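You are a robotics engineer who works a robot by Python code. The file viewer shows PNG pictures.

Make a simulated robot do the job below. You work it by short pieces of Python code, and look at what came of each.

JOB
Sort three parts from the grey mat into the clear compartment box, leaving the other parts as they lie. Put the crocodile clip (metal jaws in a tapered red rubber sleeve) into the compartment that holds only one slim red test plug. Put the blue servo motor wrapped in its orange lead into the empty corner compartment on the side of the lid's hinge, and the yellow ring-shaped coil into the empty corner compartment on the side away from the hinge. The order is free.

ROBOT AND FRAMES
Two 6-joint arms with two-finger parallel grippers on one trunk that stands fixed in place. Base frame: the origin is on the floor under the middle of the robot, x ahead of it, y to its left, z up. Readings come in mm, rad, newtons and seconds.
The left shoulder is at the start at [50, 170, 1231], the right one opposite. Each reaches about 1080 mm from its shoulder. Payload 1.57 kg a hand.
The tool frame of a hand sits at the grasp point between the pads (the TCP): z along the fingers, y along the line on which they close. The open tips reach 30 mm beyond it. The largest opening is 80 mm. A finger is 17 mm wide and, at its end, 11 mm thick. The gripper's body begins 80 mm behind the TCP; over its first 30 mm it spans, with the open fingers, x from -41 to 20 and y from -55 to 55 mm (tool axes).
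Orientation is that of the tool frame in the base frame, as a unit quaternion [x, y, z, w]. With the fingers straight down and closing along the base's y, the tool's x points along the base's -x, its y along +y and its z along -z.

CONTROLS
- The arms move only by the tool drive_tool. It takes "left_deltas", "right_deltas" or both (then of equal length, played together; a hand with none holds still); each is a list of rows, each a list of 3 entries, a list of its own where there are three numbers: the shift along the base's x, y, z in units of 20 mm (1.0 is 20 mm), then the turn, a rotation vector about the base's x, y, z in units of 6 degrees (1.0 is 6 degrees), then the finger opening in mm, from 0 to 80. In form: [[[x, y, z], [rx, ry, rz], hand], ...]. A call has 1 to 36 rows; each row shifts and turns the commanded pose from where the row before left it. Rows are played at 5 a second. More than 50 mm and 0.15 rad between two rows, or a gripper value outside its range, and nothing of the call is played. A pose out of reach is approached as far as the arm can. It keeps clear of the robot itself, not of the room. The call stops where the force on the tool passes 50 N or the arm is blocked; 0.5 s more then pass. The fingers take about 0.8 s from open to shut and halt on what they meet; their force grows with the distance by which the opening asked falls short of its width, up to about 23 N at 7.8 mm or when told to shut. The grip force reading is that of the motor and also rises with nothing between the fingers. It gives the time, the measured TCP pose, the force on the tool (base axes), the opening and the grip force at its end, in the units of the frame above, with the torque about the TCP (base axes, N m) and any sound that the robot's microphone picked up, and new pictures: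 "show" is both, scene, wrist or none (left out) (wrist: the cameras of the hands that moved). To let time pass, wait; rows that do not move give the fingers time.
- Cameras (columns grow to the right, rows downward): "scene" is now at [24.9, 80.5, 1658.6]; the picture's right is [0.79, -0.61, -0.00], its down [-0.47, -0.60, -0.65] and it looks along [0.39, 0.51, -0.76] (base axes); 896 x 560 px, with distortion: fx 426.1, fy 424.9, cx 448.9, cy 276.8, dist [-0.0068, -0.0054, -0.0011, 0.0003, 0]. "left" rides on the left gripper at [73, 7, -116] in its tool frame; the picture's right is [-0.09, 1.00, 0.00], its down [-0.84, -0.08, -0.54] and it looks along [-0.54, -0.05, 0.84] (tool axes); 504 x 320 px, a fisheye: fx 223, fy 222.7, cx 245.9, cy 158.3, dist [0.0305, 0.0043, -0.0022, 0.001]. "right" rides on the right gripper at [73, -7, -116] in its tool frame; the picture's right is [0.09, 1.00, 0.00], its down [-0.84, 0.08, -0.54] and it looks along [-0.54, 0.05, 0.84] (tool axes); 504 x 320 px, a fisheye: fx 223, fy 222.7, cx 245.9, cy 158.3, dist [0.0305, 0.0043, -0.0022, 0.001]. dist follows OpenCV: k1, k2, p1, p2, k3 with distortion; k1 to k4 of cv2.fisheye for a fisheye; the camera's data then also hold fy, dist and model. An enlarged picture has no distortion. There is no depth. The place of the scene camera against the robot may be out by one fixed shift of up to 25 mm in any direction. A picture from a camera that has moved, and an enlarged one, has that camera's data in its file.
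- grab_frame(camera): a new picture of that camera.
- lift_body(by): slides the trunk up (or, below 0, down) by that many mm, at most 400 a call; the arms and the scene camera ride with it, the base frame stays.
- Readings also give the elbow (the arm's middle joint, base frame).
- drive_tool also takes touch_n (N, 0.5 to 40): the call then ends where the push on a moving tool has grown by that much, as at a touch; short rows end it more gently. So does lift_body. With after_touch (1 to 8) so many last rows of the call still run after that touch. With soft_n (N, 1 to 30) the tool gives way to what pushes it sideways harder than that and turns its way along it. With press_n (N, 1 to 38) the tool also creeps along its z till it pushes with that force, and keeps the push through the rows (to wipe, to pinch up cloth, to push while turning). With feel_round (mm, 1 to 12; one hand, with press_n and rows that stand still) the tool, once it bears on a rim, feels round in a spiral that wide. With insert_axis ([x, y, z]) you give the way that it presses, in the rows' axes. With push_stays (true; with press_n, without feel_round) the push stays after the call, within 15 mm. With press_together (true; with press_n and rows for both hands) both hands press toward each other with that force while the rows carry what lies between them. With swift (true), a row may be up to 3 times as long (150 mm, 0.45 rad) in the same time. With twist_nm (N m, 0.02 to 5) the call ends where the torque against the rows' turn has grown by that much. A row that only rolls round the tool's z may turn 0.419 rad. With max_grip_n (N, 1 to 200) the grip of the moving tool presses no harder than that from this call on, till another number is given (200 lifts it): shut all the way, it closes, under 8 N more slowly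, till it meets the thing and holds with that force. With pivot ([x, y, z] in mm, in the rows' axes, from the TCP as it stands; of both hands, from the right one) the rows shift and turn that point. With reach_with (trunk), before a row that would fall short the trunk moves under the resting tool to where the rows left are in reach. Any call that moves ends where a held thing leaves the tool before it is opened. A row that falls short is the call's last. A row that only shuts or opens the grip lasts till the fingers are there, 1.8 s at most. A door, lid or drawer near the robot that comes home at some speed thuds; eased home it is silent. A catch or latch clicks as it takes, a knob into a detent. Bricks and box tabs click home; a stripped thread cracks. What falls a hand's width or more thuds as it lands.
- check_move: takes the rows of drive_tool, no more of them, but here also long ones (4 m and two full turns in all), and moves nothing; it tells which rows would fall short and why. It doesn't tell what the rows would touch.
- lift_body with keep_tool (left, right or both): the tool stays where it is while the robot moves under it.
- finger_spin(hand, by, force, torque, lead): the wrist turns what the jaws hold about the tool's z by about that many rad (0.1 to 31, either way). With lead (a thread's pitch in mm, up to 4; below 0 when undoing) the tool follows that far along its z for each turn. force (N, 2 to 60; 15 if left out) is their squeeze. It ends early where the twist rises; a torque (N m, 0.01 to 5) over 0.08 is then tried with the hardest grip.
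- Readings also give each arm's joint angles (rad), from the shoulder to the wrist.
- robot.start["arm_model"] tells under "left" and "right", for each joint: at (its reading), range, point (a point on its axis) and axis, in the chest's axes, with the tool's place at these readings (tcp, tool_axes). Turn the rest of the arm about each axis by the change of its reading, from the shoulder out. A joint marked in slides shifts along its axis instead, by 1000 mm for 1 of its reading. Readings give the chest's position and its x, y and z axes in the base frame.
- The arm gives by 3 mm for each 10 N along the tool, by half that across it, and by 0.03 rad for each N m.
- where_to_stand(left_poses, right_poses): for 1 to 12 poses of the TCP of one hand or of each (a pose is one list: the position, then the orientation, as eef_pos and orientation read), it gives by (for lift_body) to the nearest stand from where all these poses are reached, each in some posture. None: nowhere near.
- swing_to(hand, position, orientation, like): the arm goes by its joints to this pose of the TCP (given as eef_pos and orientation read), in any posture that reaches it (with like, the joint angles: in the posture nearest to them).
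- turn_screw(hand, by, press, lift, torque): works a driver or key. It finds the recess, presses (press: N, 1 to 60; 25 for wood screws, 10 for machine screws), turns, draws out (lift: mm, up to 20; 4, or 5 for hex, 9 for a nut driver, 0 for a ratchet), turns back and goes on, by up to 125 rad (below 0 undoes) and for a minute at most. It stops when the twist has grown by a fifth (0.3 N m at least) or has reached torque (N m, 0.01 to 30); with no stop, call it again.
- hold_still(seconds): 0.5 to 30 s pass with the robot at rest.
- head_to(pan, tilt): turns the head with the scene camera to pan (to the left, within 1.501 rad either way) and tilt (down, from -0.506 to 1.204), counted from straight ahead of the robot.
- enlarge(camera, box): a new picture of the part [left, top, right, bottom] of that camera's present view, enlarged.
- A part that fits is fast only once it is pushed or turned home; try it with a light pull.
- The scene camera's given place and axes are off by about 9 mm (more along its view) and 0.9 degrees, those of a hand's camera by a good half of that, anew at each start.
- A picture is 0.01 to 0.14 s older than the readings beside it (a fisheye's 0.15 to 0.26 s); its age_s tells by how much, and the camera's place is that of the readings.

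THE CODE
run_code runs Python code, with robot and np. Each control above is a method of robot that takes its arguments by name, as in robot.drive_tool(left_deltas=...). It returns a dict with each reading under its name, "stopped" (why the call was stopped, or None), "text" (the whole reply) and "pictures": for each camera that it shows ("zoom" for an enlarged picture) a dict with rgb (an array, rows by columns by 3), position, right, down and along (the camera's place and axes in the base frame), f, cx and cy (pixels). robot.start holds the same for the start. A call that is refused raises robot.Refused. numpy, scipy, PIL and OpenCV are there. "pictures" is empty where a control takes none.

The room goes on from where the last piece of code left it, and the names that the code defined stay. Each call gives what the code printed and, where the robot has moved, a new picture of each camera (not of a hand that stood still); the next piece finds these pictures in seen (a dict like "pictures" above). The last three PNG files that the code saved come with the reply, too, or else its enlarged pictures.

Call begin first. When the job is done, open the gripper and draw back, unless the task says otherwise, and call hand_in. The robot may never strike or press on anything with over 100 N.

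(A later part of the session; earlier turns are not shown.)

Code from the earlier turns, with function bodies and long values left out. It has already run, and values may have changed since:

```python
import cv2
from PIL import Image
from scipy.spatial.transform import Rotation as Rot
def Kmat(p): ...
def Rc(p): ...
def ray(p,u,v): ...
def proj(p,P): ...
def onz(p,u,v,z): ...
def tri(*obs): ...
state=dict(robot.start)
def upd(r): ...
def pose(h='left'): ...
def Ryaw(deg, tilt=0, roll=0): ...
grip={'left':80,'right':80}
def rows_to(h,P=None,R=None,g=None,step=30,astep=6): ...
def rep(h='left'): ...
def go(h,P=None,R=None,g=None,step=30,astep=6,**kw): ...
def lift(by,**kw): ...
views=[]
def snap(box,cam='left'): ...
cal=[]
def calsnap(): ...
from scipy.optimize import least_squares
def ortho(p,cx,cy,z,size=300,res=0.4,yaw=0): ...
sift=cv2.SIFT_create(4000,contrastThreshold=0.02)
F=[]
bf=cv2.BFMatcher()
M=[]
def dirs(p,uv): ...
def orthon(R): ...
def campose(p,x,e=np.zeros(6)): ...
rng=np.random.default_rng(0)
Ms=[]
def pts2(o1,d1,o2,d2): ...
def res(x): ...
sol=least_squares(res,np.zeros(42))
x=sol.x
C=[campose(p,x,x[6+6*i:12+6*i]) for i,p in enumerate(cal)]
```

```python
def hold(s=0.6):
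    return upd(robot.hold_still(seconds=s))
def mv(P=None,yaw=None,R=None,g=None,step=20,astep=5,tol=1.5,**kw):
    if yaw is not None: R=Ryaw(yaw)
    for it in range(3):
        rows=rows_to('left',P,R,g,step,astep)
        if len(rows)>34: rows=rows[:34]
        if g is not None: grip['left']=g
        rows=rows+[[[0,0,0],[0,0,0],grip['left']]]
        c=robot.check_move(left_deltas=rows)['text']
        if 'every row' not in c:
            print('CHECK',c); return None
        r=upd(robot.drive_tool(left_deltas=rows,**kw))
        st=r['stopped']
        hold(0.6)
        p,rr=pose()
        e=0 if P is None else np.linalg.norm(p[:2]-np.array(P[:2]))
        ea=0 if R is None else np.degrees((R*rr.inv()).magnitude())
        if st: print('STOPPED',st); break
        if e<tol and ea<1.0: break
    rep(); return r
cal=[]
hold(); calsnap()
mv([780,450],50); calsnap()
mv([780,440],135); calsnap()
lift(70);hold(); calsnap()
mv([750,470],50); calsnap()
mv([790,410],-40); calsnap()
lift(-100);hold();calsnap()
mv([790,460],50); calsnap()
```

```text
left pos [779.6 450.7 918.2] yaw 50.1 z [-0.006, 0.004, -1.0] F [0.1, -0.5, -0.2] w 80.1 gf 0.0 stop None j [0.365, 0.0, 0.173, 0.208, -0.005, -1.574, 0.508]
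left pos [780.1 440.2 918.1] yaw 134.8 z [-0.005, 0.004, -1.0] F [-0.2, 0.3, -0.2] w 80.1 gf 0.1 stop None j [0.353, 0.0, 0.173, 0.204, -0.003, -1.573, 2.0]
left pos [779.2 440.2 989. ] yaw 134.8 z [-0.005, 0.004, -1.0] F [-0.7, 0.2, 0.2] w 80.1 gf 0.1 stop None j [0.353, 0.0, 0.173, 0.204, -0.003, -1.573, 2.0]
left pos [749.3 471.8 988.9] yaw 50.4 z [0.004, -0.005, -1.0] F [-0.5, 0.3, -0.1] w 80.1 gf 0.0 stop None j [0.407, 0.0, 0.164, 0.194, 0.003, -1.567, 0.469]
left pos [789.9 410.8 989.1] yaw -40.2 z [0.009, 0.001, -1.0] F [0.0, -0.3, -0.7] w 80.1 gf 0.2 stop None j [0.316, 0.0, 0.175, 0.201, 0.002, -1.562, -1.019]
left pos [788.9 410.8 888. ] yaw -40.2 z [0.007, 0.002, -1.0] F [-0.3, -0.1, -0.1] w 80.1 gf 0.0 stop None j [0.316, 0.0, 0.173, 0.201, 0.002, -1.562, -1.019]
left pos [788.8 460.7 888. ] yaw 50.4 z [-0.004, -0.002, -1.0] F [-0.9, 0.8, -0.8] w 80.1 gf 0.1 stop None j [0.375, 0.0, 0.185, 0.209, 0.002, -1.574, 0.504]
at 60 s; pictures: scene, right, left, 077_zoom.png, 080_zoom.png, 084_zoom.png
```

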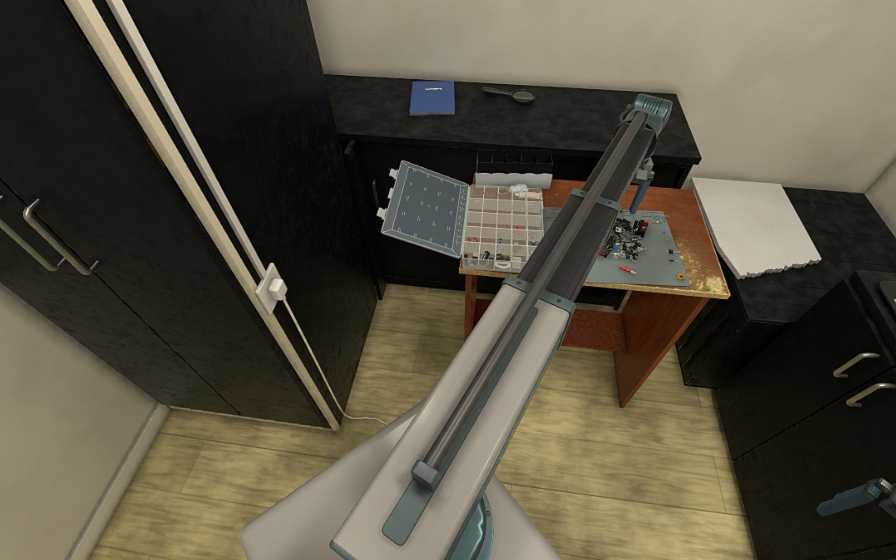

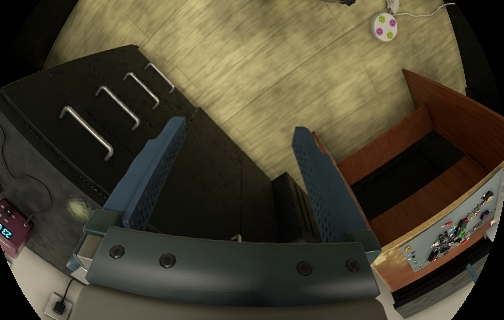

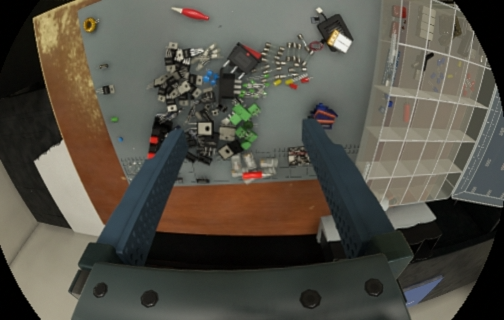

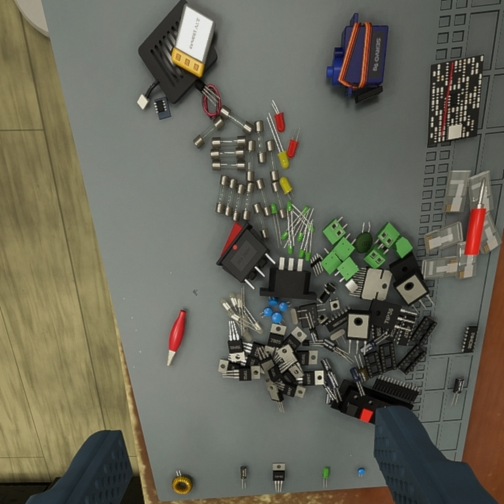

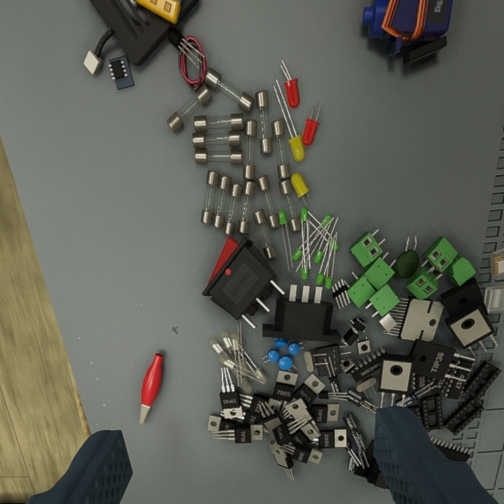

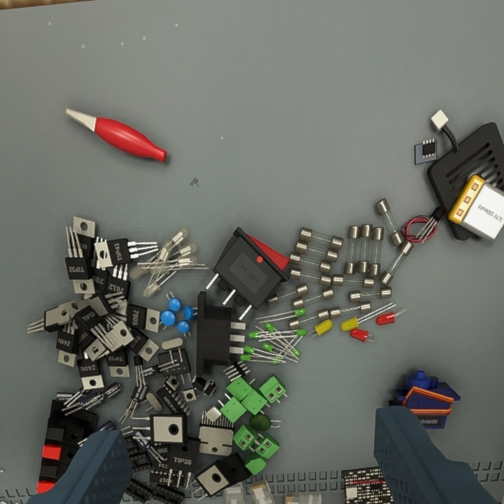

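```python
N=len(cal);F=[]
for p in cal:
    im,u,v,P=ortho(p,780,450,772)
    kp,de=sift.detectAndCompute(cv2.cvtColor(im,cv2.COLOR_RGB2GRAY),None)
    pts=np.array([k.pt for k in kp],np.float32)
    uu=cv2.remap(u.astype(np.float32),pts[None,:,0],pts[None,:,1],cv2.INTER_LINEAR)[0]
    vv=cv2.remap(v.astype(np.float32),pts[None,:,0],pts[None,:,1],cv2.INTER_LINEAR)[0]
    F.append((pts,de,np.c_[uu,vv]))
Ms=[]
for i in range(N):
    for j in range(i+1,N):
        ms=[a for a,b in bf.knnMatch(F[i][1],F[j][1],k=2) if a.distance<0.7*b.distance and np.linalg.norm(F[i][0][a.queryIdx]-F[j][0][a.trainIdx])<50]
        a=np.array([F[i][2][a.queryIdx] for a in ms]);b=np.array([F[j][2][a.trainIdx] for a in ms])
        k=rng.permutation(len(a))[:120]; Ms.append((i,j,dirs(cal[i],a[k]),dirs(cal[j],b[k])))
sol=least_squares(res,np.zeros(6+6*N))
x=sol.x;print(x[:6]);print(x[6:].reshape(-1,6));print(np.median(np.abs(sol.fun)))
print('sd',np.sqrt(np.diag(np.linalg.inv(sol.jac.T@sol.jac)))[:6])
C=[campose(p,x,x[6+6*i:12+6*i]) for i,p in enumerate(cal)]
for i,j,a,b in Ms[::3]:
    p1,p2=pts2(C[i][0],a@C[i][1].T,C[j][0],b@C[j][1].T)
    print(i,j,len(a),np.percentile(p1[:,2],[10,25,50,75]),np.round(np.median(np.linalg.norm(p1-p2,axis=1)),2))
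for p in cal:
    Rt=Rot.from_quat(p['q']).as_matrix()
    print(Rt.T@(p['position']-p['tcp']),np.round(Rt.T@p['along'],4).tolist())
```

```text
[ 2.6  5.1  3.6  1.8 -4.  -4. ]
[[-0.1 -0.3  0.7 -0.3 -1.2  1.5]
 [-0.3 -0.9  0.  -1.3 -0.2  0.2]
 [-0.4 -0.5  0.5 -0.2  0.6  0.4]
 [-0.2  0.7 -1.7  0.6 -0.2 -1.4]
 [ 0.7  0.2 -0.8  0.3 -0.1 -0.3]
 [ 0.2  0.4 -1.6  0.7  0.8  0.2]
 [ 0.1  0.2  1.   0.5 -0.1  0.8]
 [-0.1  0.1  1.9 -0.1 -0.3 -1.3]]
0.3411154818154809
sd [0.5 2.2 3.4 0.8 3.8 5.8]
0 1 120 [771.8 773.6 775.6 778.1] 0.08
0 4 120 [772.6 774.1 776.4 779. ] 0.1
0 7 120 [772.1 773.8 775.4 779.2] 0.13
1 4 120 [771.8 773.5 776.2 778.3] 0.1
1 7 120 [769.8 772.7 775.3 780. ] 0.08
2 5 120 [771.6 772.6 775.2 779.1] 0.15
3 4 120 [771.7 772.1 774.7 777.4] 0.11
3 7 120 [772.1 772.8 775.  778.5] 0.11
4 7 120 [771.1 773.2 775.5 778.4] 0.09
6 7 120 [773.8 774.9 776.3 779.1] 0.08
[  72.1    4.8 -117.3] [-0.5373, -0.0505, 0.8418]
[  73.4    6.4 -117.9] [-0.5405, -0.0509, 0.8399]
[  72.5    7.6 -117.6] [-0.539, -0.0511, 0.8408]
[  73.     8.5 -118. ] [-0.5388, -0.05, 0.841]
[  75.5    4.2 -115.9] [-0.541, -0.0506, 0.8395]
[  72.2    6.4 -116.7] [-0.5391, -0.0526, 0.8406]
[  72.7    6.1 -118.1] [-0.54, -0.0502, 0.8401]
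[  73.7    6.1 -117.1] [-0.5384, -0.0517, 0.8411]
at 60 s; pictures: none, as the robot has not moved
```

```python
XC=x[:6].copy()
def fix(p):
    o,R=campose(p,XC); q=dict(p); q['position']=o; q['right']=R[:,0]; q['down']=R[:,1]; q['along']=R[:,2]; return q
def look(P,half=30):
    f=fix(robot.grab_frame(camera='left')['pictures']['left'])
    u,v=proj(f,P)
    l=int(np.clip(u-half,0,504-2*half)); t=int(np.clip(v-half,0,320-2*half))
    return fix(snap([l,t,l+2*half,t+2*half]))
def grid(p,cx,cy,z,size=80,yaw=0,res=0.1,stepmm=10):
    im=ortho(p,cx,cy,z,size,res,yaw)[0].copy()
    n=im.shape[0]; ov=im.copy()
    for k in range(-int(size/2/stepmm),int(size/2/stepmm)+1):
        a=int(n/2+k*stepmm/res)
        col=(255,255,0) if k==0 else (0,255,255)
        cv2.line(ov,(a,0),(a,n),col,1);cv2.line(ov,(0,a),(n,a),col,1)
    return cv2.addWeighted(im,0.65,ov,0.35,0)
def save(name,*ims):
    Image.fromarray(np.hstack(ims)).save(name)
C0=[fix(p) for p in cal]
print(tri((C0[5],357,62),(C0[7],427,392)))
mv([770,570],48)
s1=look([740,535,785],35)
mv([740,535],-42)
s2=look([740,535,785],35)
mv([740,535],138)
s3=look([740,535,785],35)
```

```text
(array([740.6, 539.3, 768.8]), [2.5, 2.5])
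left pos [770.4 570.  888.2] yaw 47.6 z [0.0, 0.0, -1.0] F [0.8, 0.3, 0.8] w 80.1 gf 0.1 stop None j [0.508, 0.0, 0.199, 0.223, 0.0, -1.571, 0.323]
left pos [739.2 536.1 889. ] yaw -41.9 z [-0.001, -0.002, -1.0] F [-0.6, 0.5, 0.3] w 80.1 gf 0.1 stop None j [0.489, 0.0, 0.178, 0.201, 0.002, -1.571, -1.222]
left pos [738.3 535.4 888.8] yaw 137.9 z [0.007, 0.002, -1.0] F [0.6, 0.3, -0.2] w 80.1 gf 0.1 stop None j [0.489, 0.0, 0.178, 0.199, 0.002, -1.564, 1.918]
at 77 s; pictures: scene, left, 090_zoom.png, 095_zoom.png, 106_zoom.png
```

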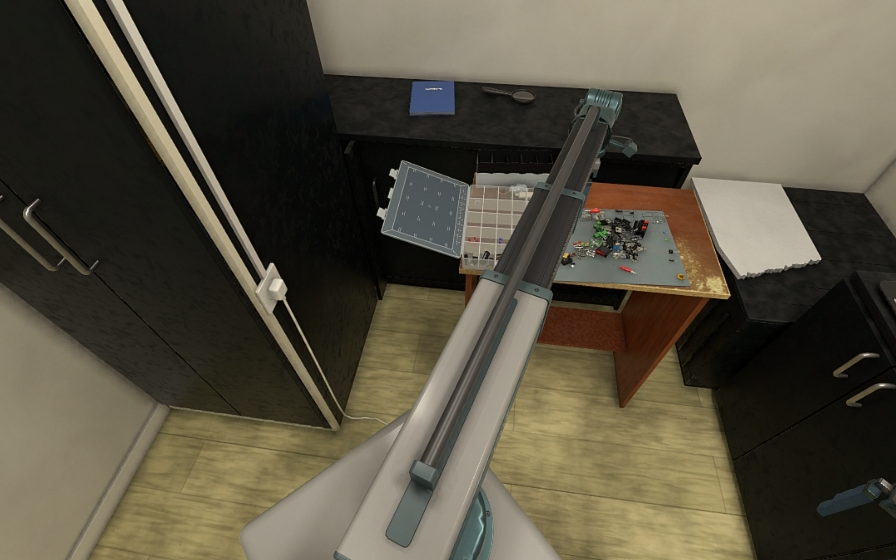

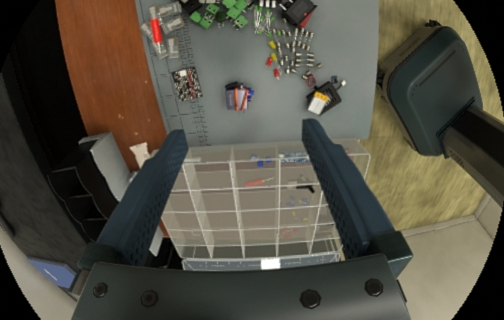

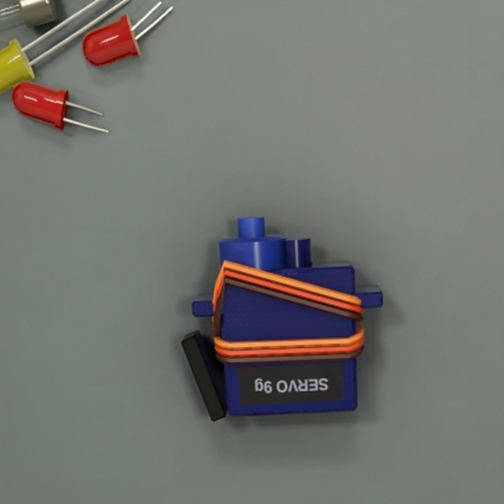

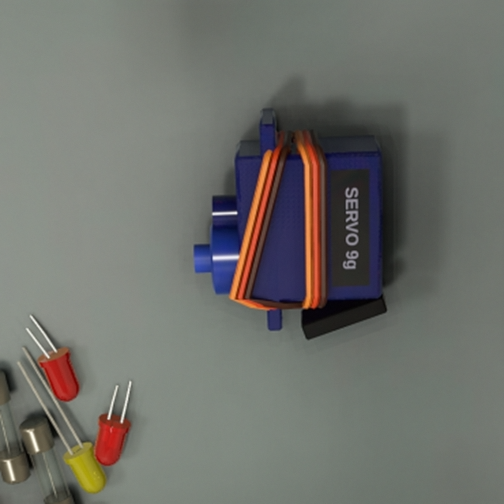

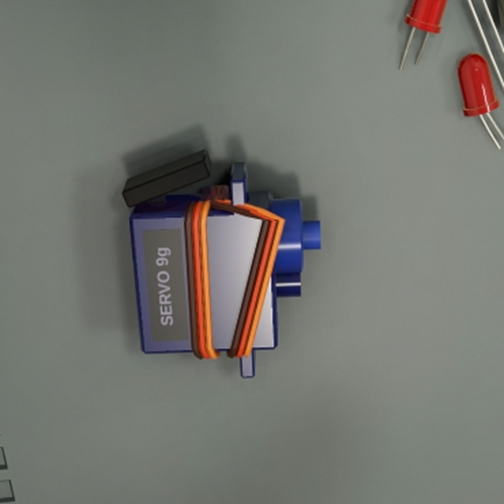

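```python
print('label c1',tri((s1,343,365),(s2,331,170),(s3,186,343)))
print('label c2',tri((s1,240,405),(s2,369,287),(s3,144,230)))
print('shaft',tri((s1,251,218),(s2,193,258),(s3,321,234)))
print('tab',tri((s1,382,299),(s2,268,123),(s3,248,377)))
print('plugtop',tri((s1,183,342),(s2,309,338),(s3,209,166)))
save('a.png',*[grid(s,738,535,785,60,48,0.125) for s in (s1,s2,s3)])
```

```text
label c1 (array([739.4, 552.7, 782.4]), [1.0, 0.4, 0.6])
label c2 (array([755.8, 544. , 781.9]), [1.1, 0.2, 0.9])
shaft (array([734.2, 527.3, 775.2]), [1.2, 0.4, 0.8])
tab (array([728.2, 550.8, 780.7]), [1.0, 0.2, 0.8])
plugtop (array([755. , 530.9, 779.6]), [1.1, 0.2, 1.3])
at 77 s; pictures: a.png
```

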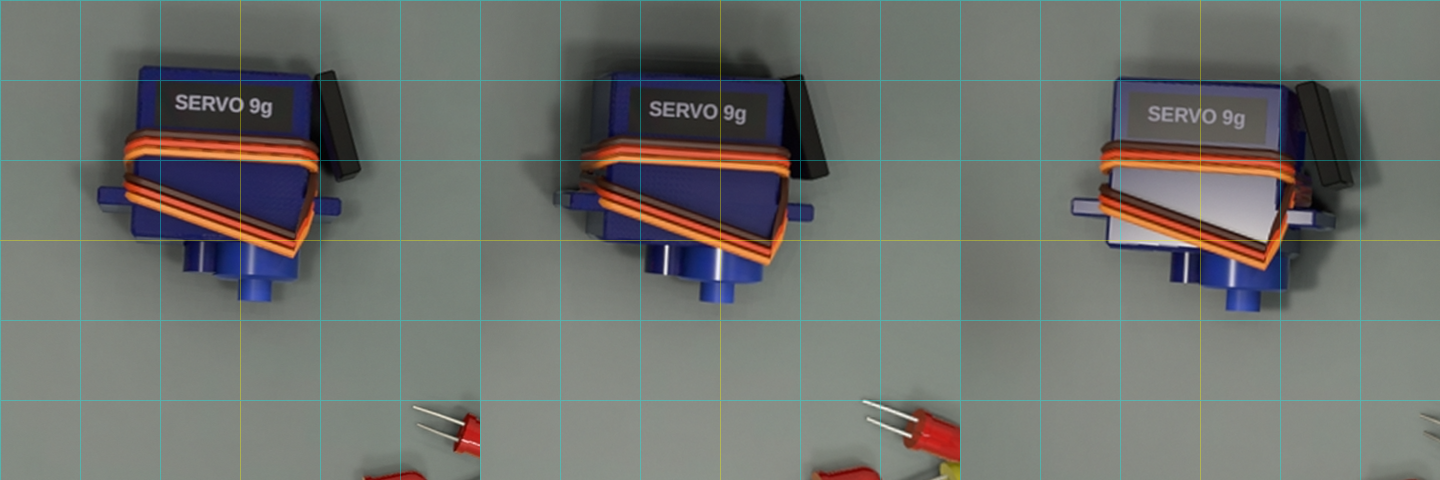

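```python
lift(25)
mv([690,660],48)
b1=fix(snap([130,0,370,170]))
b1a=look([720,665,805],45)
mv([620,730],48)
b2=fix(snap([130,0,370,170]))
b2a=look([625,765,805],45)
mv([620,640],48)
b3=fix(snap([130,0,370,190]))
save('a.png',*[grid(s,650,665,805,260,48,0.4,20) for s in (b1,b2,b3)])
Image.fromarray(np.hstack([b1['rgb'],b2['rgb'],b3['rgb']])).save('b.png')
```

```text
left pos [738.9 535.  912.4] yaw 137.9 z [0.007, 0.002, -1.0] F [-0.2, -0.1, 1.0] w 80.1 gf 0.0 stop None j [0.489, 0.0, 0.178, 0.199, 0.002, -1.564, 1.916]
left pos [689.5 660.6 913.2] yaw 48.1 z [-0.004, -0.002, -1.0] F [-0.5, 0.7, -0.3] w 80.1 gf 0.0 stop None j [0.654, 0.0, 0.194, 0.213, 0.0, -1.573, 0.183]
left pos [620.9 729.8 913.7] yaw 48.1 z [-0.004, -0.002, -1.0] F [-0.5, -0.4, 0.1] w 80.1 gf 0.0 stop None j [0.775, 0.0, 0.19, 0.208, -0.002, -1.573, 0.063]
left pos [619.9 640.8 913.9] yaw 48.1 z [0.004, -0.0, -1.0] F [0.2, 0.2, 0.3] w 80.1 gf 0.0 stop None j [0.693, 0.0, 0.159, 0.178, 0.005, -1.566, 0.147]
at 88 s; pictures: scene, right, left, a.png, b.png
```

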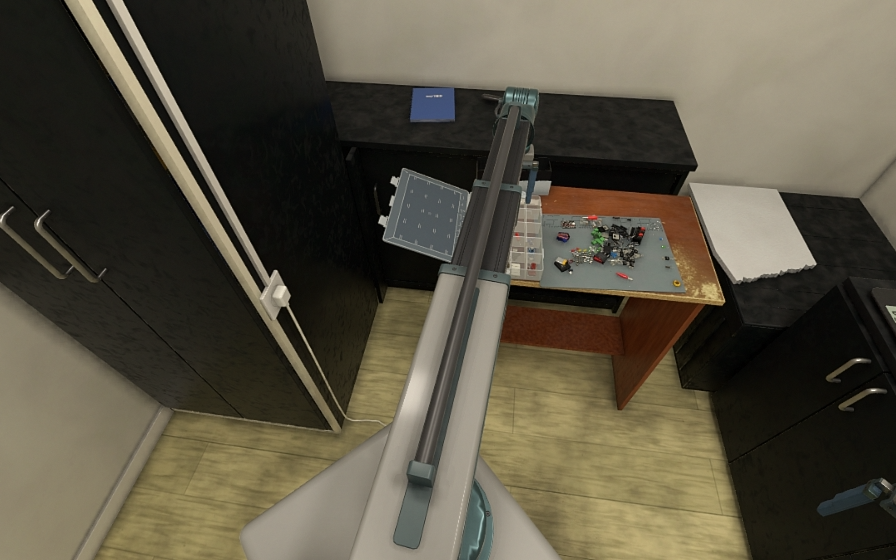

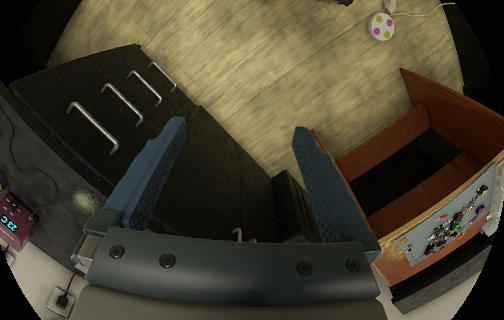

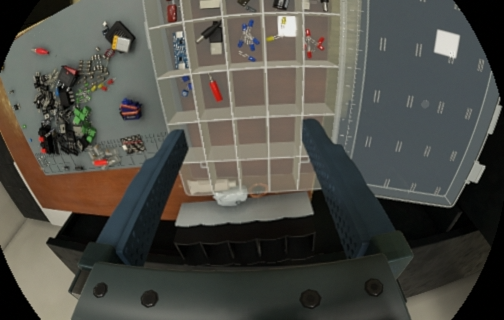

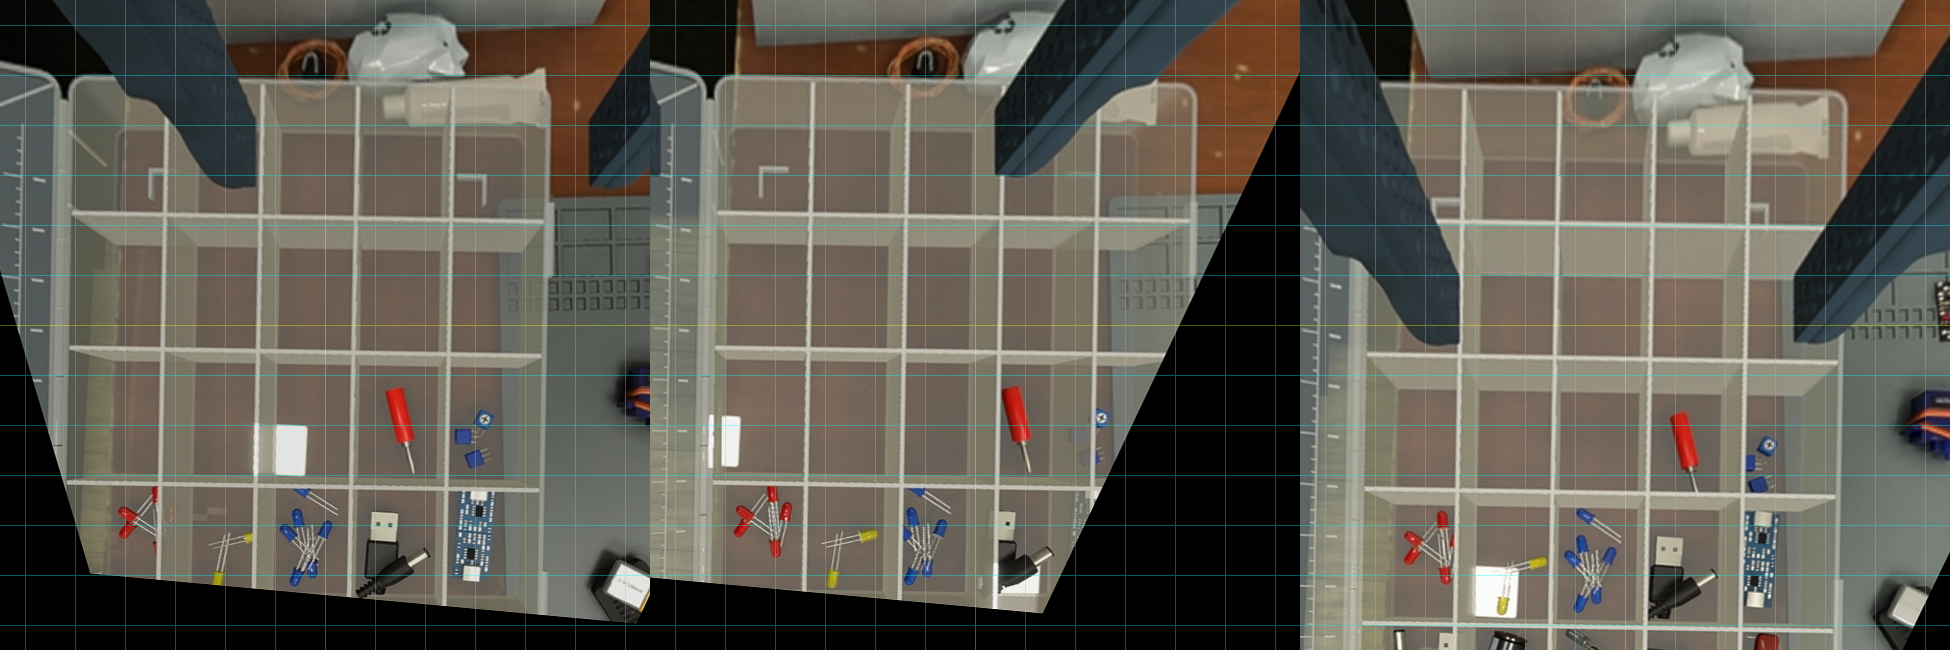

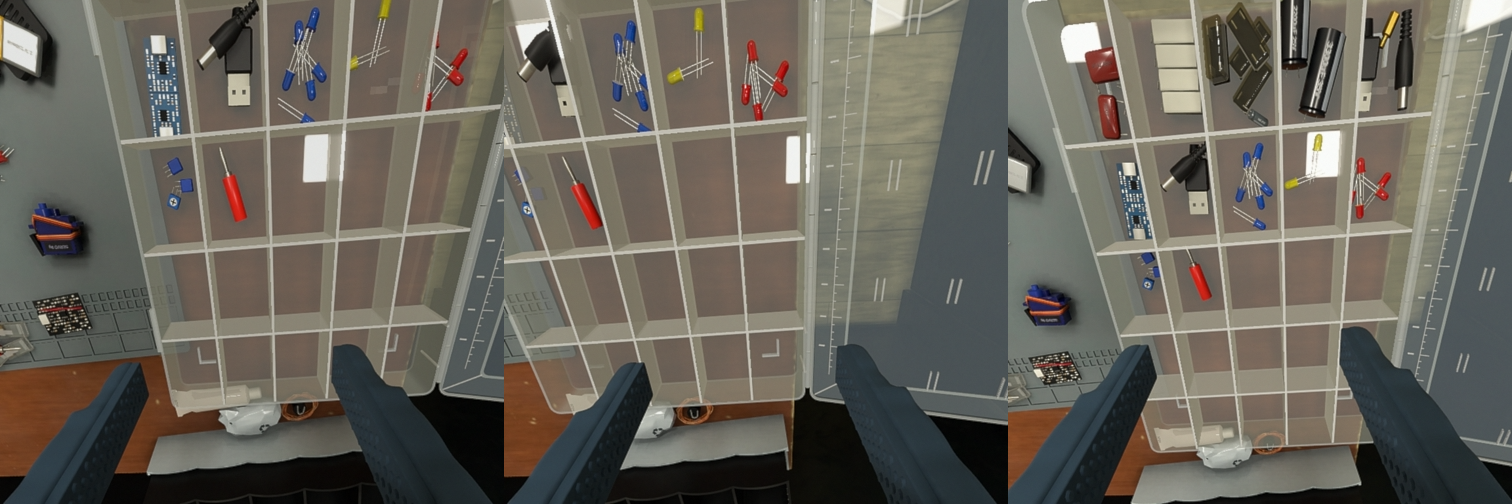

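```python
def o2w(px,py,cx,cy,z,size,yaw,res):
    n=int(size/res);U=(px-n/2+0.5)*res;V=(py-n/2+0.5)*res
    c,s=np.cos(np.radians(yaw)),np.sin(np.radians(yaw))
    return np.array([cx-V*c+U*s,cy-V*s-U*c,z])
def ob(p,px,py,*a):
    u,v=proj(p,o2w(px,py,*a)); return (p,u,v)
a=(650,665,805,260,48,0.4)
L1=[(165,214),(260,216),(356,218),(451,220),(163,349),(258,351),(354,353),(449,355),(160,484),(256,485),(352,487)]
L2=[(810,213),(906,215),(1001,217),(1096,219),(807,349),(903,351),(999,353),(1094,355),(804,484),(901,486),(997,487)]
L3=[(1462,221),(1557,223),(1652,225),(1747,227),(1460,356),(1555,358),(1650,360),(1745,362),(1457,491),(1553,492),(1648,494)]
G=[]
for p1,p2,p3 in zip(L1,L2,L3):
    X,e=tri(ob(b1,*p1,*a),ob(b2,p2[0]-650,p2[1],*a),ob(b3,p3[0]-1300,p3[1],*a));G.append(X);print(X,e)
G=np.array(G)
print('plug',tri((b1,240,219),(b2,597-504,228),(b3,1205-1008,299)))
print('organiser',tri((b1,147,474),(b3,1131-1008,503)),tri((b2,790-504,470),(b3,1360-1008,485)))
Image.fromarray(np.hstack([b1a['rgb'],b2a['rgb']])).save('a.png')
z=robot.enlarge(camera='scene',box=[800,460,896,540])
Image.fromarray(z['pictures']['zoom']['rgb']).save('b.png')
```

```text
[631.9 743.8 798.5] [0.3, 0.7, 0.8]
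[660.3 716.7 799.2] [0.3, 0.8, 0.9]
[689.1 690.1 798.5] [0.2, 0.8, 0.8]
[717.7 663.3 798.4] [0.2, 0.7, 0.8]
[594.  703.2 797.9] [0.4, 0.4, 0.5]
[622.6 676.2 798.6] [0.4, 0.6, 0.7]
[651.2 649.2 798.6] [0.4, 0.7, 0.8]
[679.8 622.5 798.5] [0.4, 0.6, 0.8]
[555.7 662.6 797.8] [0.4, 0.5, 0.5]
[585.  635.6 798.8] [0.6, 0.5, 0.6]
[613.7 608.8 798.5] [0.4, 0.7, 0.8]
plug (array([655.8, 628.6, 767.3]), [0.4, 0.6, 0.4])
organiser (array([856.4, 701.4, 797.4]), [0.7, 0.7]) (array([701.2, 867.2, 780. ]), [6.9, 6.9])
at 88 s; pictures: a.png, b.png
```

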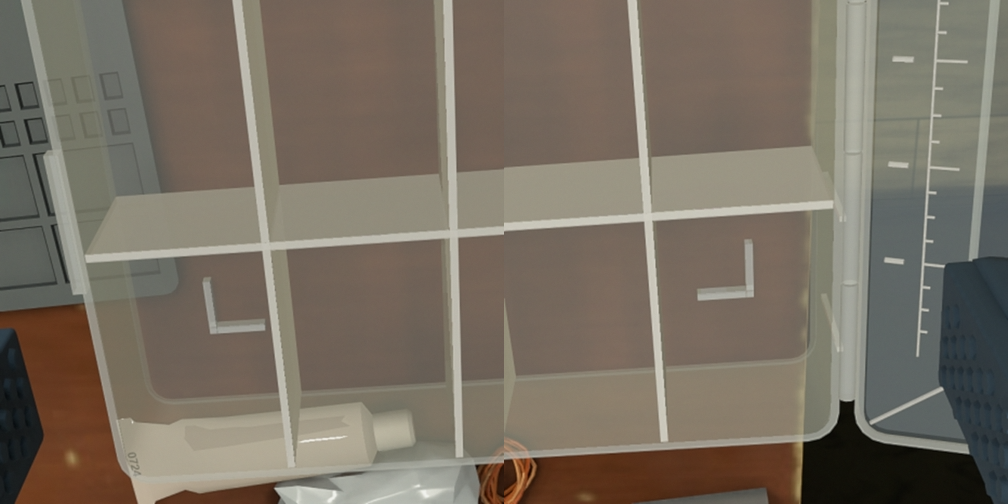

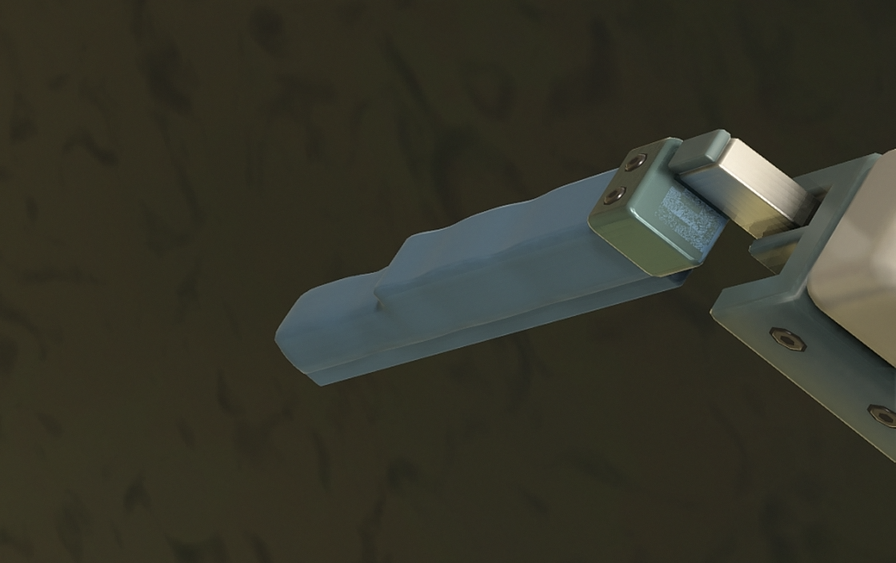

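```python
YB=46.8
eL=np.array([np.cos(np.radians(YB)),np.sin(np.radians(YB)),0]); eT=np.array([eL[1],-eL[0],0])
CP=np.array([646.8,615.6]);CS=np.array([636.6,777.5]);CC=np.array([751.0,670.1])
# mean camera pose in tool frame
def camtool(p):
    Rt=Rot.from_quat(p['q']).as_matrix(); return Rt.T@(p['position']-p['tcp']),Rt.T@Rc(p)
allv=[fix(p) for p in views[-16:]]
ct=np.mean([camtool(p)[0] for p in allv],0); cR=orthon(np.mean([camtool(p)[1] for p in allv],0))
print(ct,np.round(cR,4).tolist())
def toolcam(p):
    q=dict(p);q['position']=ct;q['right']=cR[:,0];q['down']=cR[:,1];q['along']=cR[:,2];return q
def drawfing(p,w,sc=2):
    im=cv2.resize(np.ascontiguousarray(p['rgb']),None,fx=sc,fy=sc,interpolation=cv2.INTER_CUBIC);t=toolcam(p)
    def ln(a,b,c):
        A_=(proj(t,a)+.5)*sc-.5;B_=(proj(t,b)+.5)*sc-.5;cv2.line(im,tuple(int(round(k)) for k in A_),tuple(int(round(k)) for k in B_),c,1)
    for s in(-1,1):
        for z in (30,20,10,0,-10):
            c=[(8.5,s*w/2,z),(8.5,s*(w/2+11),z),(-8.5,s*(w/2+11),z),(-8.5,s*w/2,z)]
            for i in range(4): ln(c[i],c[(i+1)%4],(255,255,0) if z==30 else (0,255,0))
    return im
mv([735,400],48,g=30)
f1=fix(snap([186,90,316,220]))
save('a.png',drawfing(f1,state['left_width']))
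```

```text
[  66.4    8.2 -116.8] [[-0.0919, -0.8383, -0.5374], [0.9958, -0.0745, -0.0541], [0.0054, -0.5401, 0.8416]]
left pos [733.9 399.  913.5] yaw 47.9 z [0.002, -0.004, -1.0] F [-0.1, -0.2, 0.3] w 29.6 gf 0.0 stop None j [0.325, 0.0, 0.152, 0.168, 0.003, -1.567, 0.513]
at 92 s; pictures: scene, left, a.png
```

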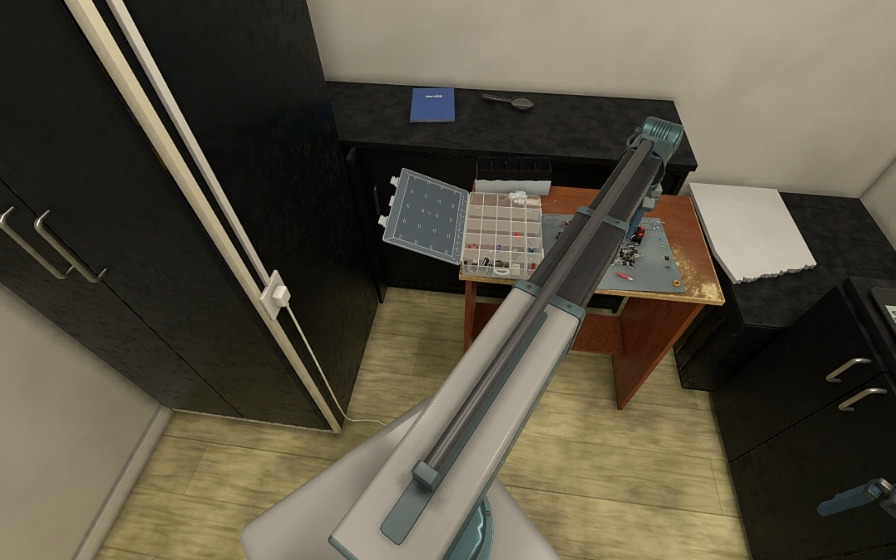

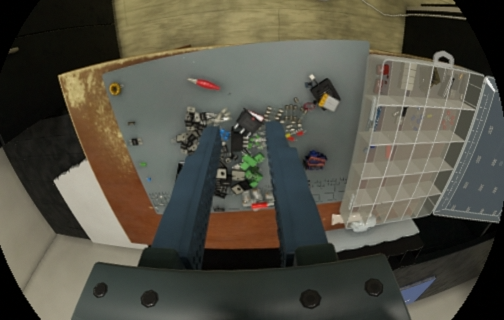

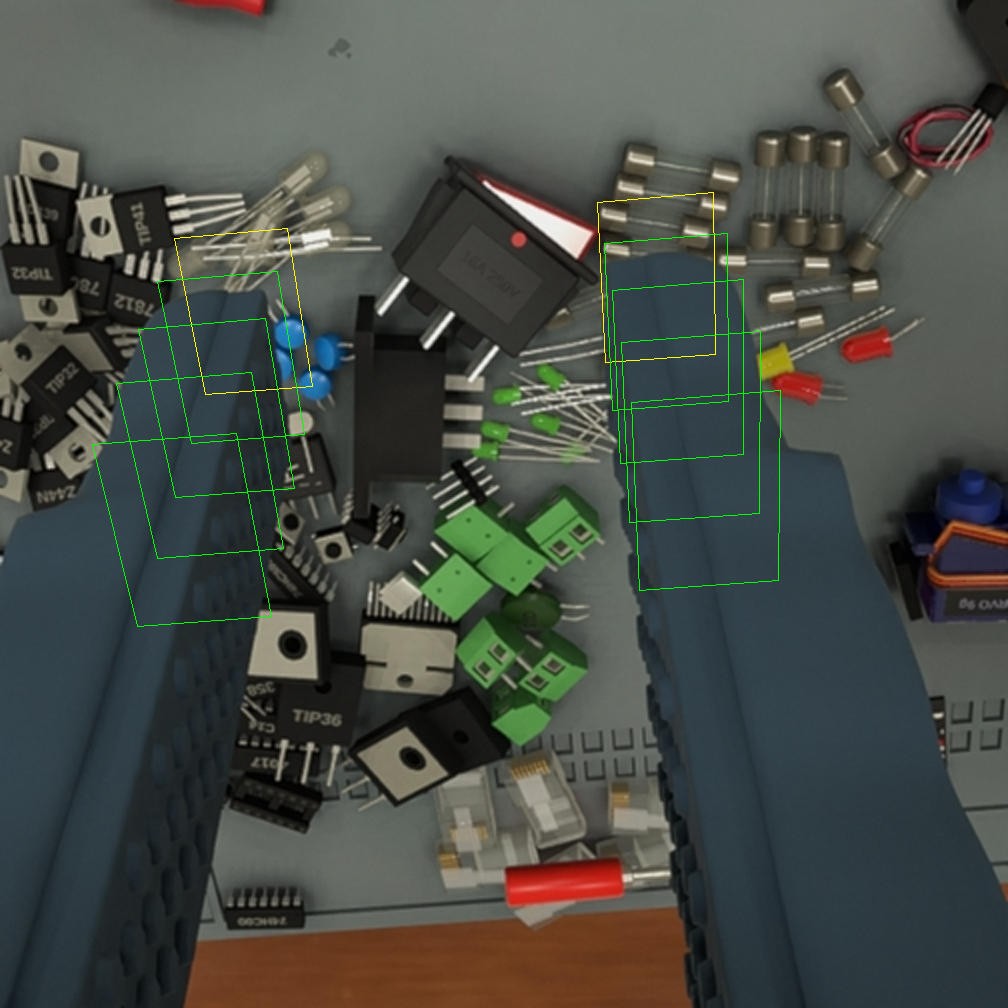

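```python
def setg(g,n=3,**kw):
    grip['left']=g
    r=upd(robot.drive_tool(left_deltas=[[[0,0,0],[0,0,0],g]]*n,**kw)); hold(0.6); print('w',state['left_width'],'gf',state['left_grasp_force'],r['stopped']); return r
mv([690,440],48)
fs=[]
for g in (70,40,10,0):
    setg(g); p=fix(snap([176,90,326,240])); p['w']=state['left_width']; fs.append(p)
save('a.png',drawfing(fs[0],fs[0]['w']),drawfing(fs[1],fs[1]['w']))
save('b.png',drawfing(fs[2],fs[2]['w']),drawfing(fs[3],fs[3]['w']))
print(fs[0]['f'],fs[0]['cx'],fs[0]['cy'])
```

```text
left pos [690.3 441.  913.9] yaw 48.0 z [-0.006, 0.004, -1.0] F [-1.6, -0.6, -0.3] w 29.6 gf 0.2 stop None j [0.398, 0.0, 0.14, 0.155, -0.003, -1.573, 0.438]
w 69.9 gf 0.0 None
w 39.6 gf 0.0 None
w 9.1 gf 0.1 None
w 0.1 gf 16.7 None
692.1 233.3 227.5
at 102 s; pictures: scene, left
```

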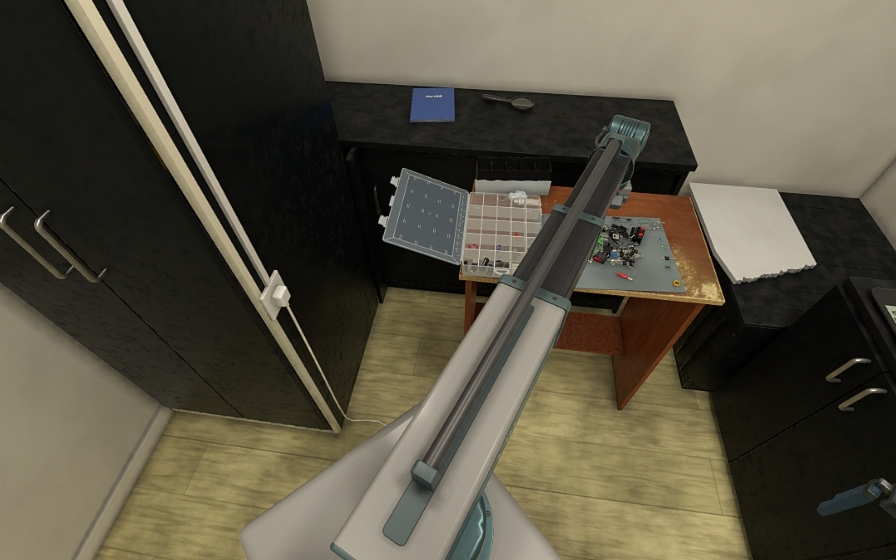

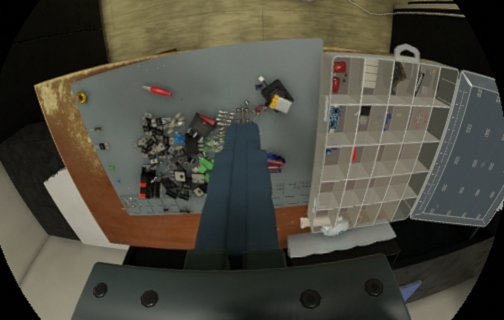

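View /workdir/runs/start0/a.png

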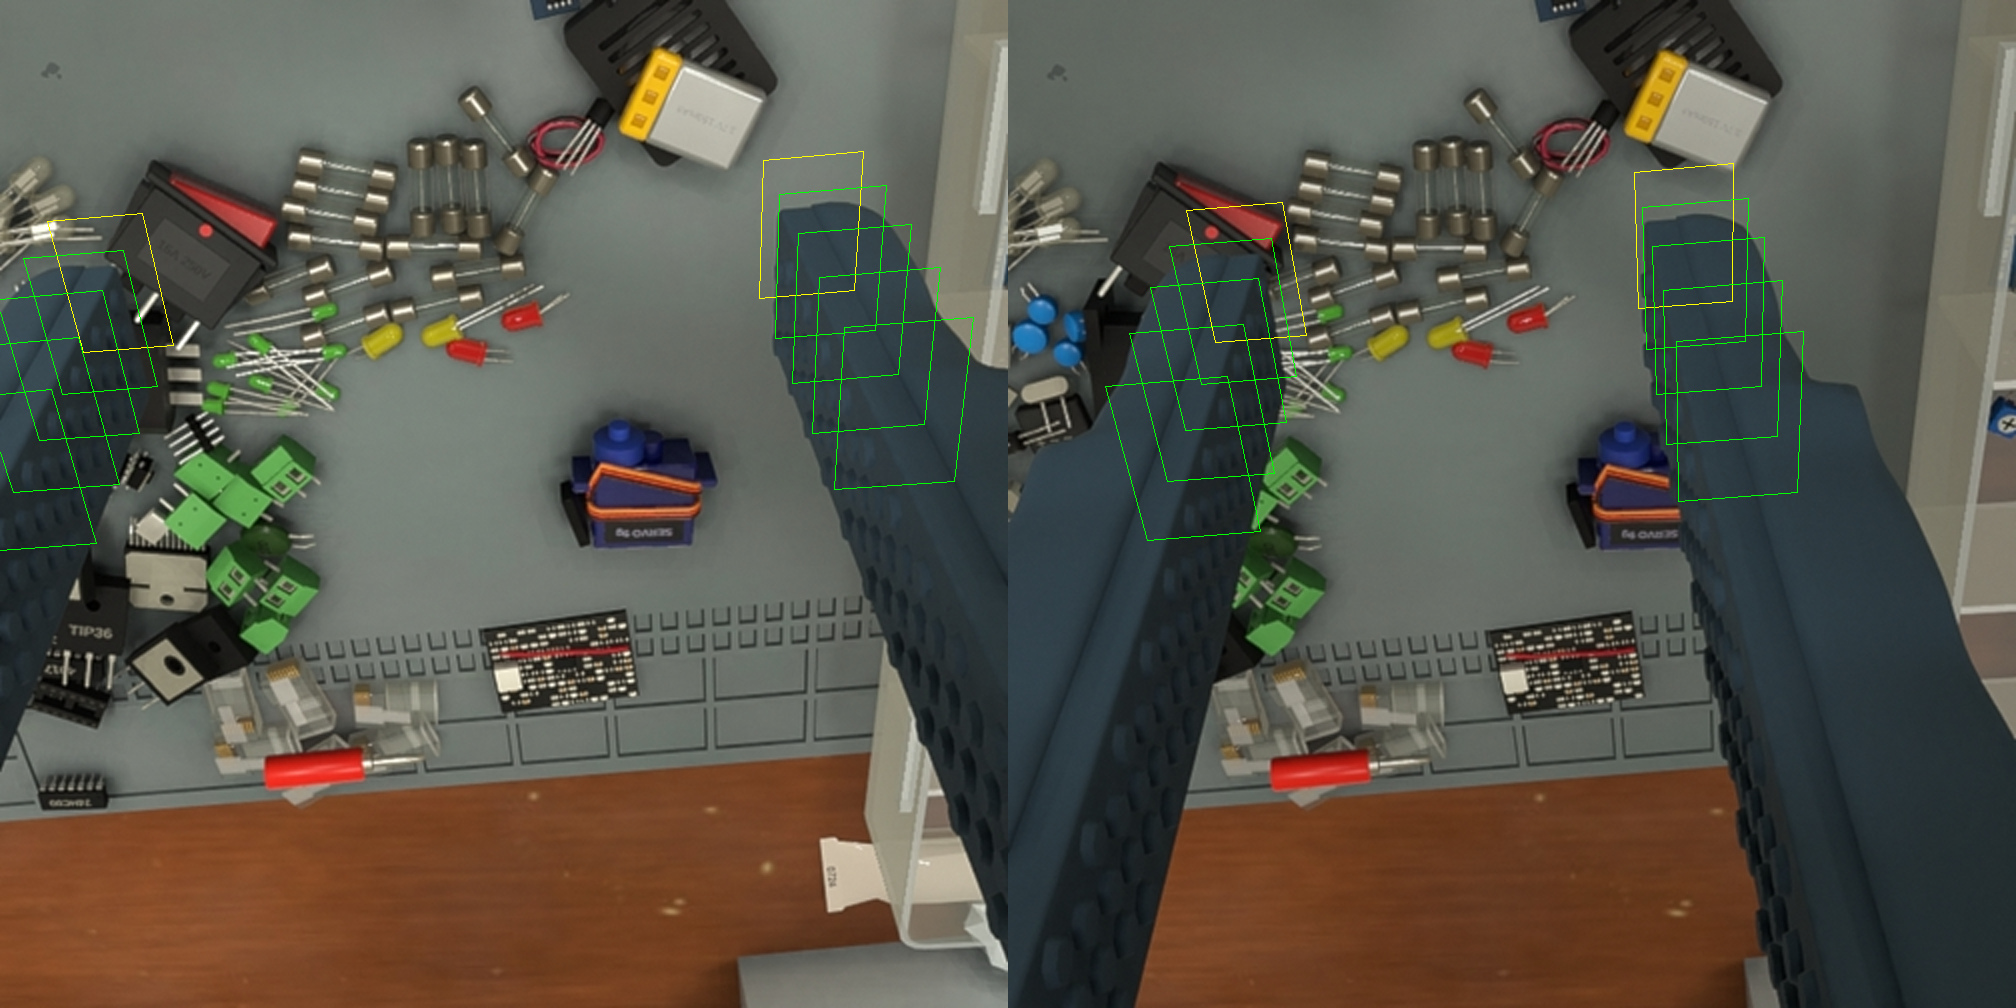

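View /workdir/runs/start0/b.png

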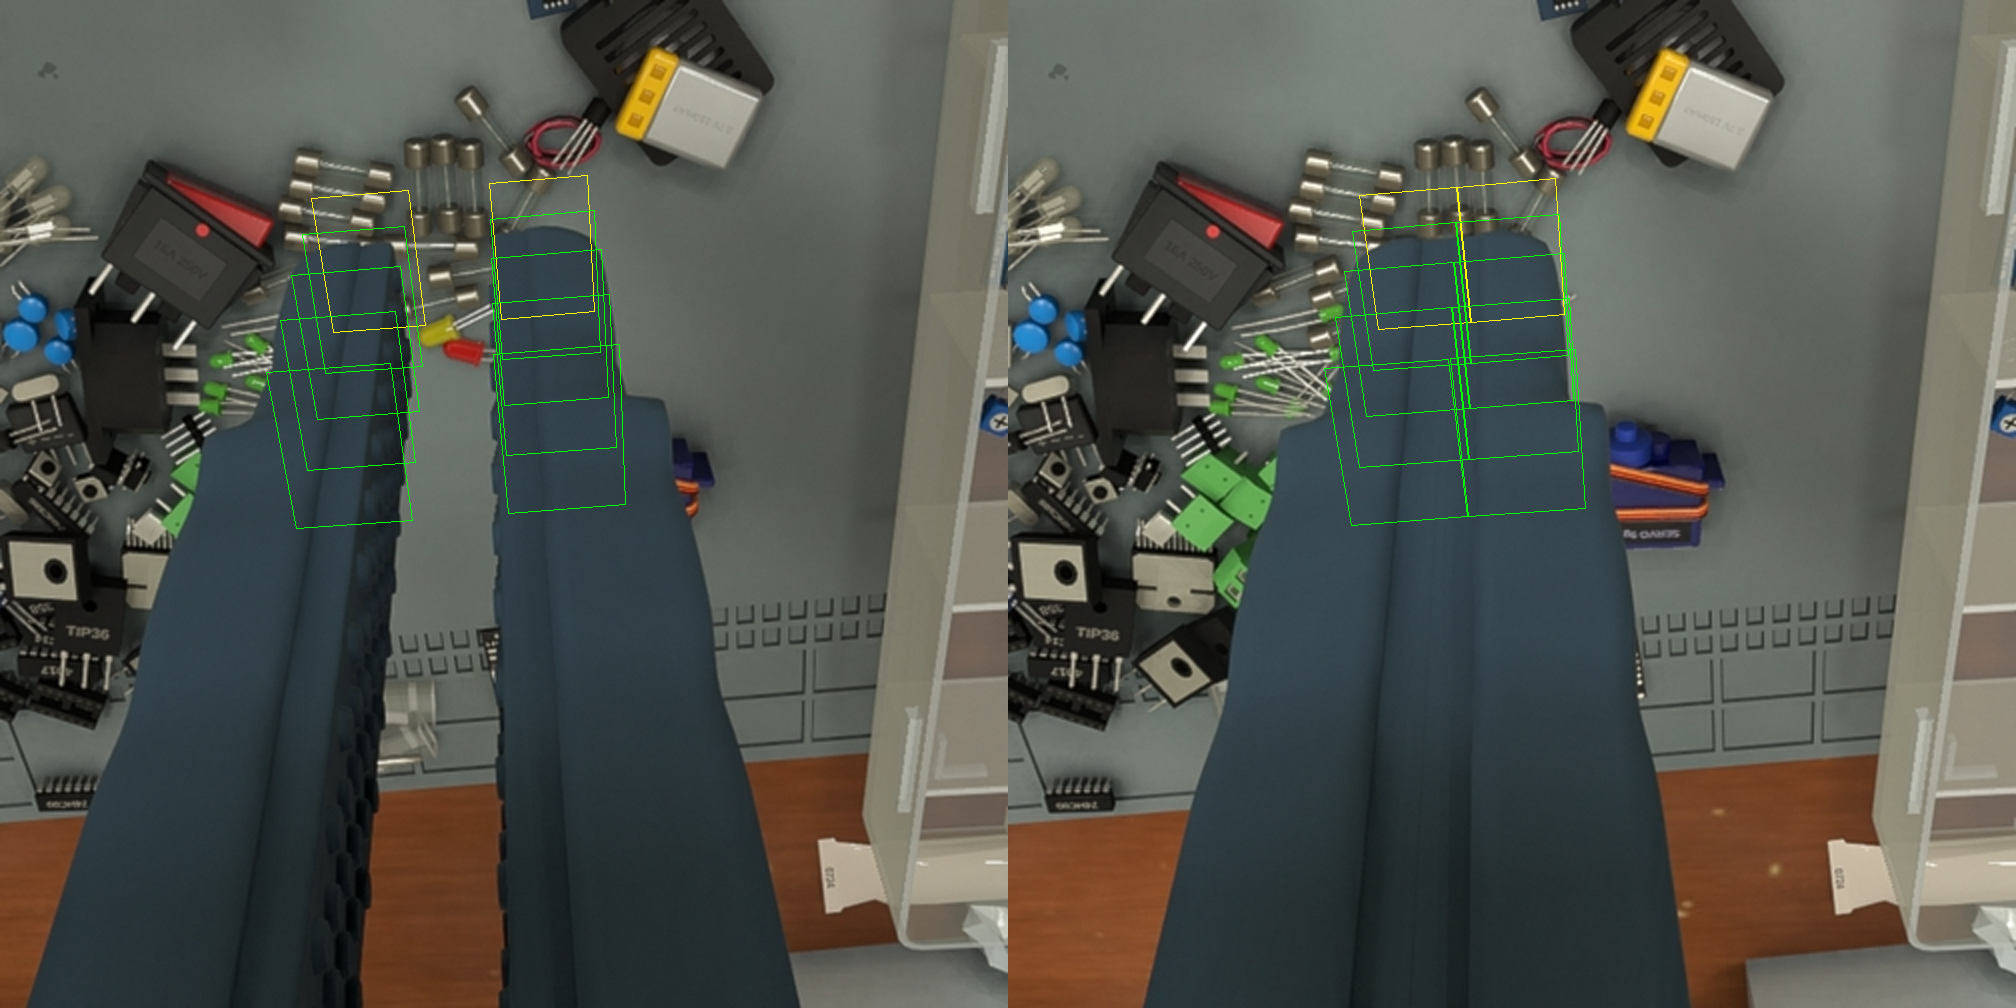

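```python
def ftri(obs,s):
    L=[]
    for p,(u,v) in zip(fs,obs):
        t=toolcam(p); t['position']=ct-np.array([0,s*p['w']/2,0]); L.append((t,(u+.5)/2-.5,(v+.5)/2-.5))
    return tri(*L)
print('tip +y',ftri([(779,210),(1646-1008,222),(495,235)],1))
print('tip -y',ftri([(114,266),(1258-1008,254),(389,243)],-1))
print('shoulder +y',ftri([(1010,372),(1856-1008,388),(664,401),(1603-1008,405)],1))
print('root of shoulder +y',ftri([(975,362),(1810-1008,380),(626,396),(1570-1008,402)],1))
```

```text
tip +y (array([ 5.9,  0.4, 21.7]), [0.1, 0.1, 0.1])
tip -y (array([ 5.8, -2.1, 22.1]), [0.0, 0.0, 0.0])
shoulder +y (array([  5.2,  13.8, -14.5]), [0.7, 0.9, 0.6, 0.8])
root of shoulder +y (array([  5.6,  10.7, -13.6]), [0.5, 0.3, 0.5, 0.6])
at 102 s; pictures: none, as the robot has not moved
```

```python
mv([702,420],48,g=40)
lift(-70);hold()
p=look([702,420,769],70)
save('a.png',grid(p,702,420,769,120,48,0.2))
```

```text
left pos [702.1 419.  913.7] yaw 47.9 z [0.001, 0.003, -1.0] F [-0.6, 0.1, 0.4] w 39.9 gf 0.0 stop None j [0.365, 0.0, 0.14, 0.157, -0.002, -1.569, 0.471]
left pos [701.7 419.8 845.5] yaw 47.9 z [0.001, 0.003, -1.0] F [-0.4, -0.3, 0.6] w 39.9 gf 0.1 stop None j [0.365, 0.0, 0.14, 0.157, -0.002, -1.569, 0.471]
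at 106 s; pictures: scene, right, left, a.png
```

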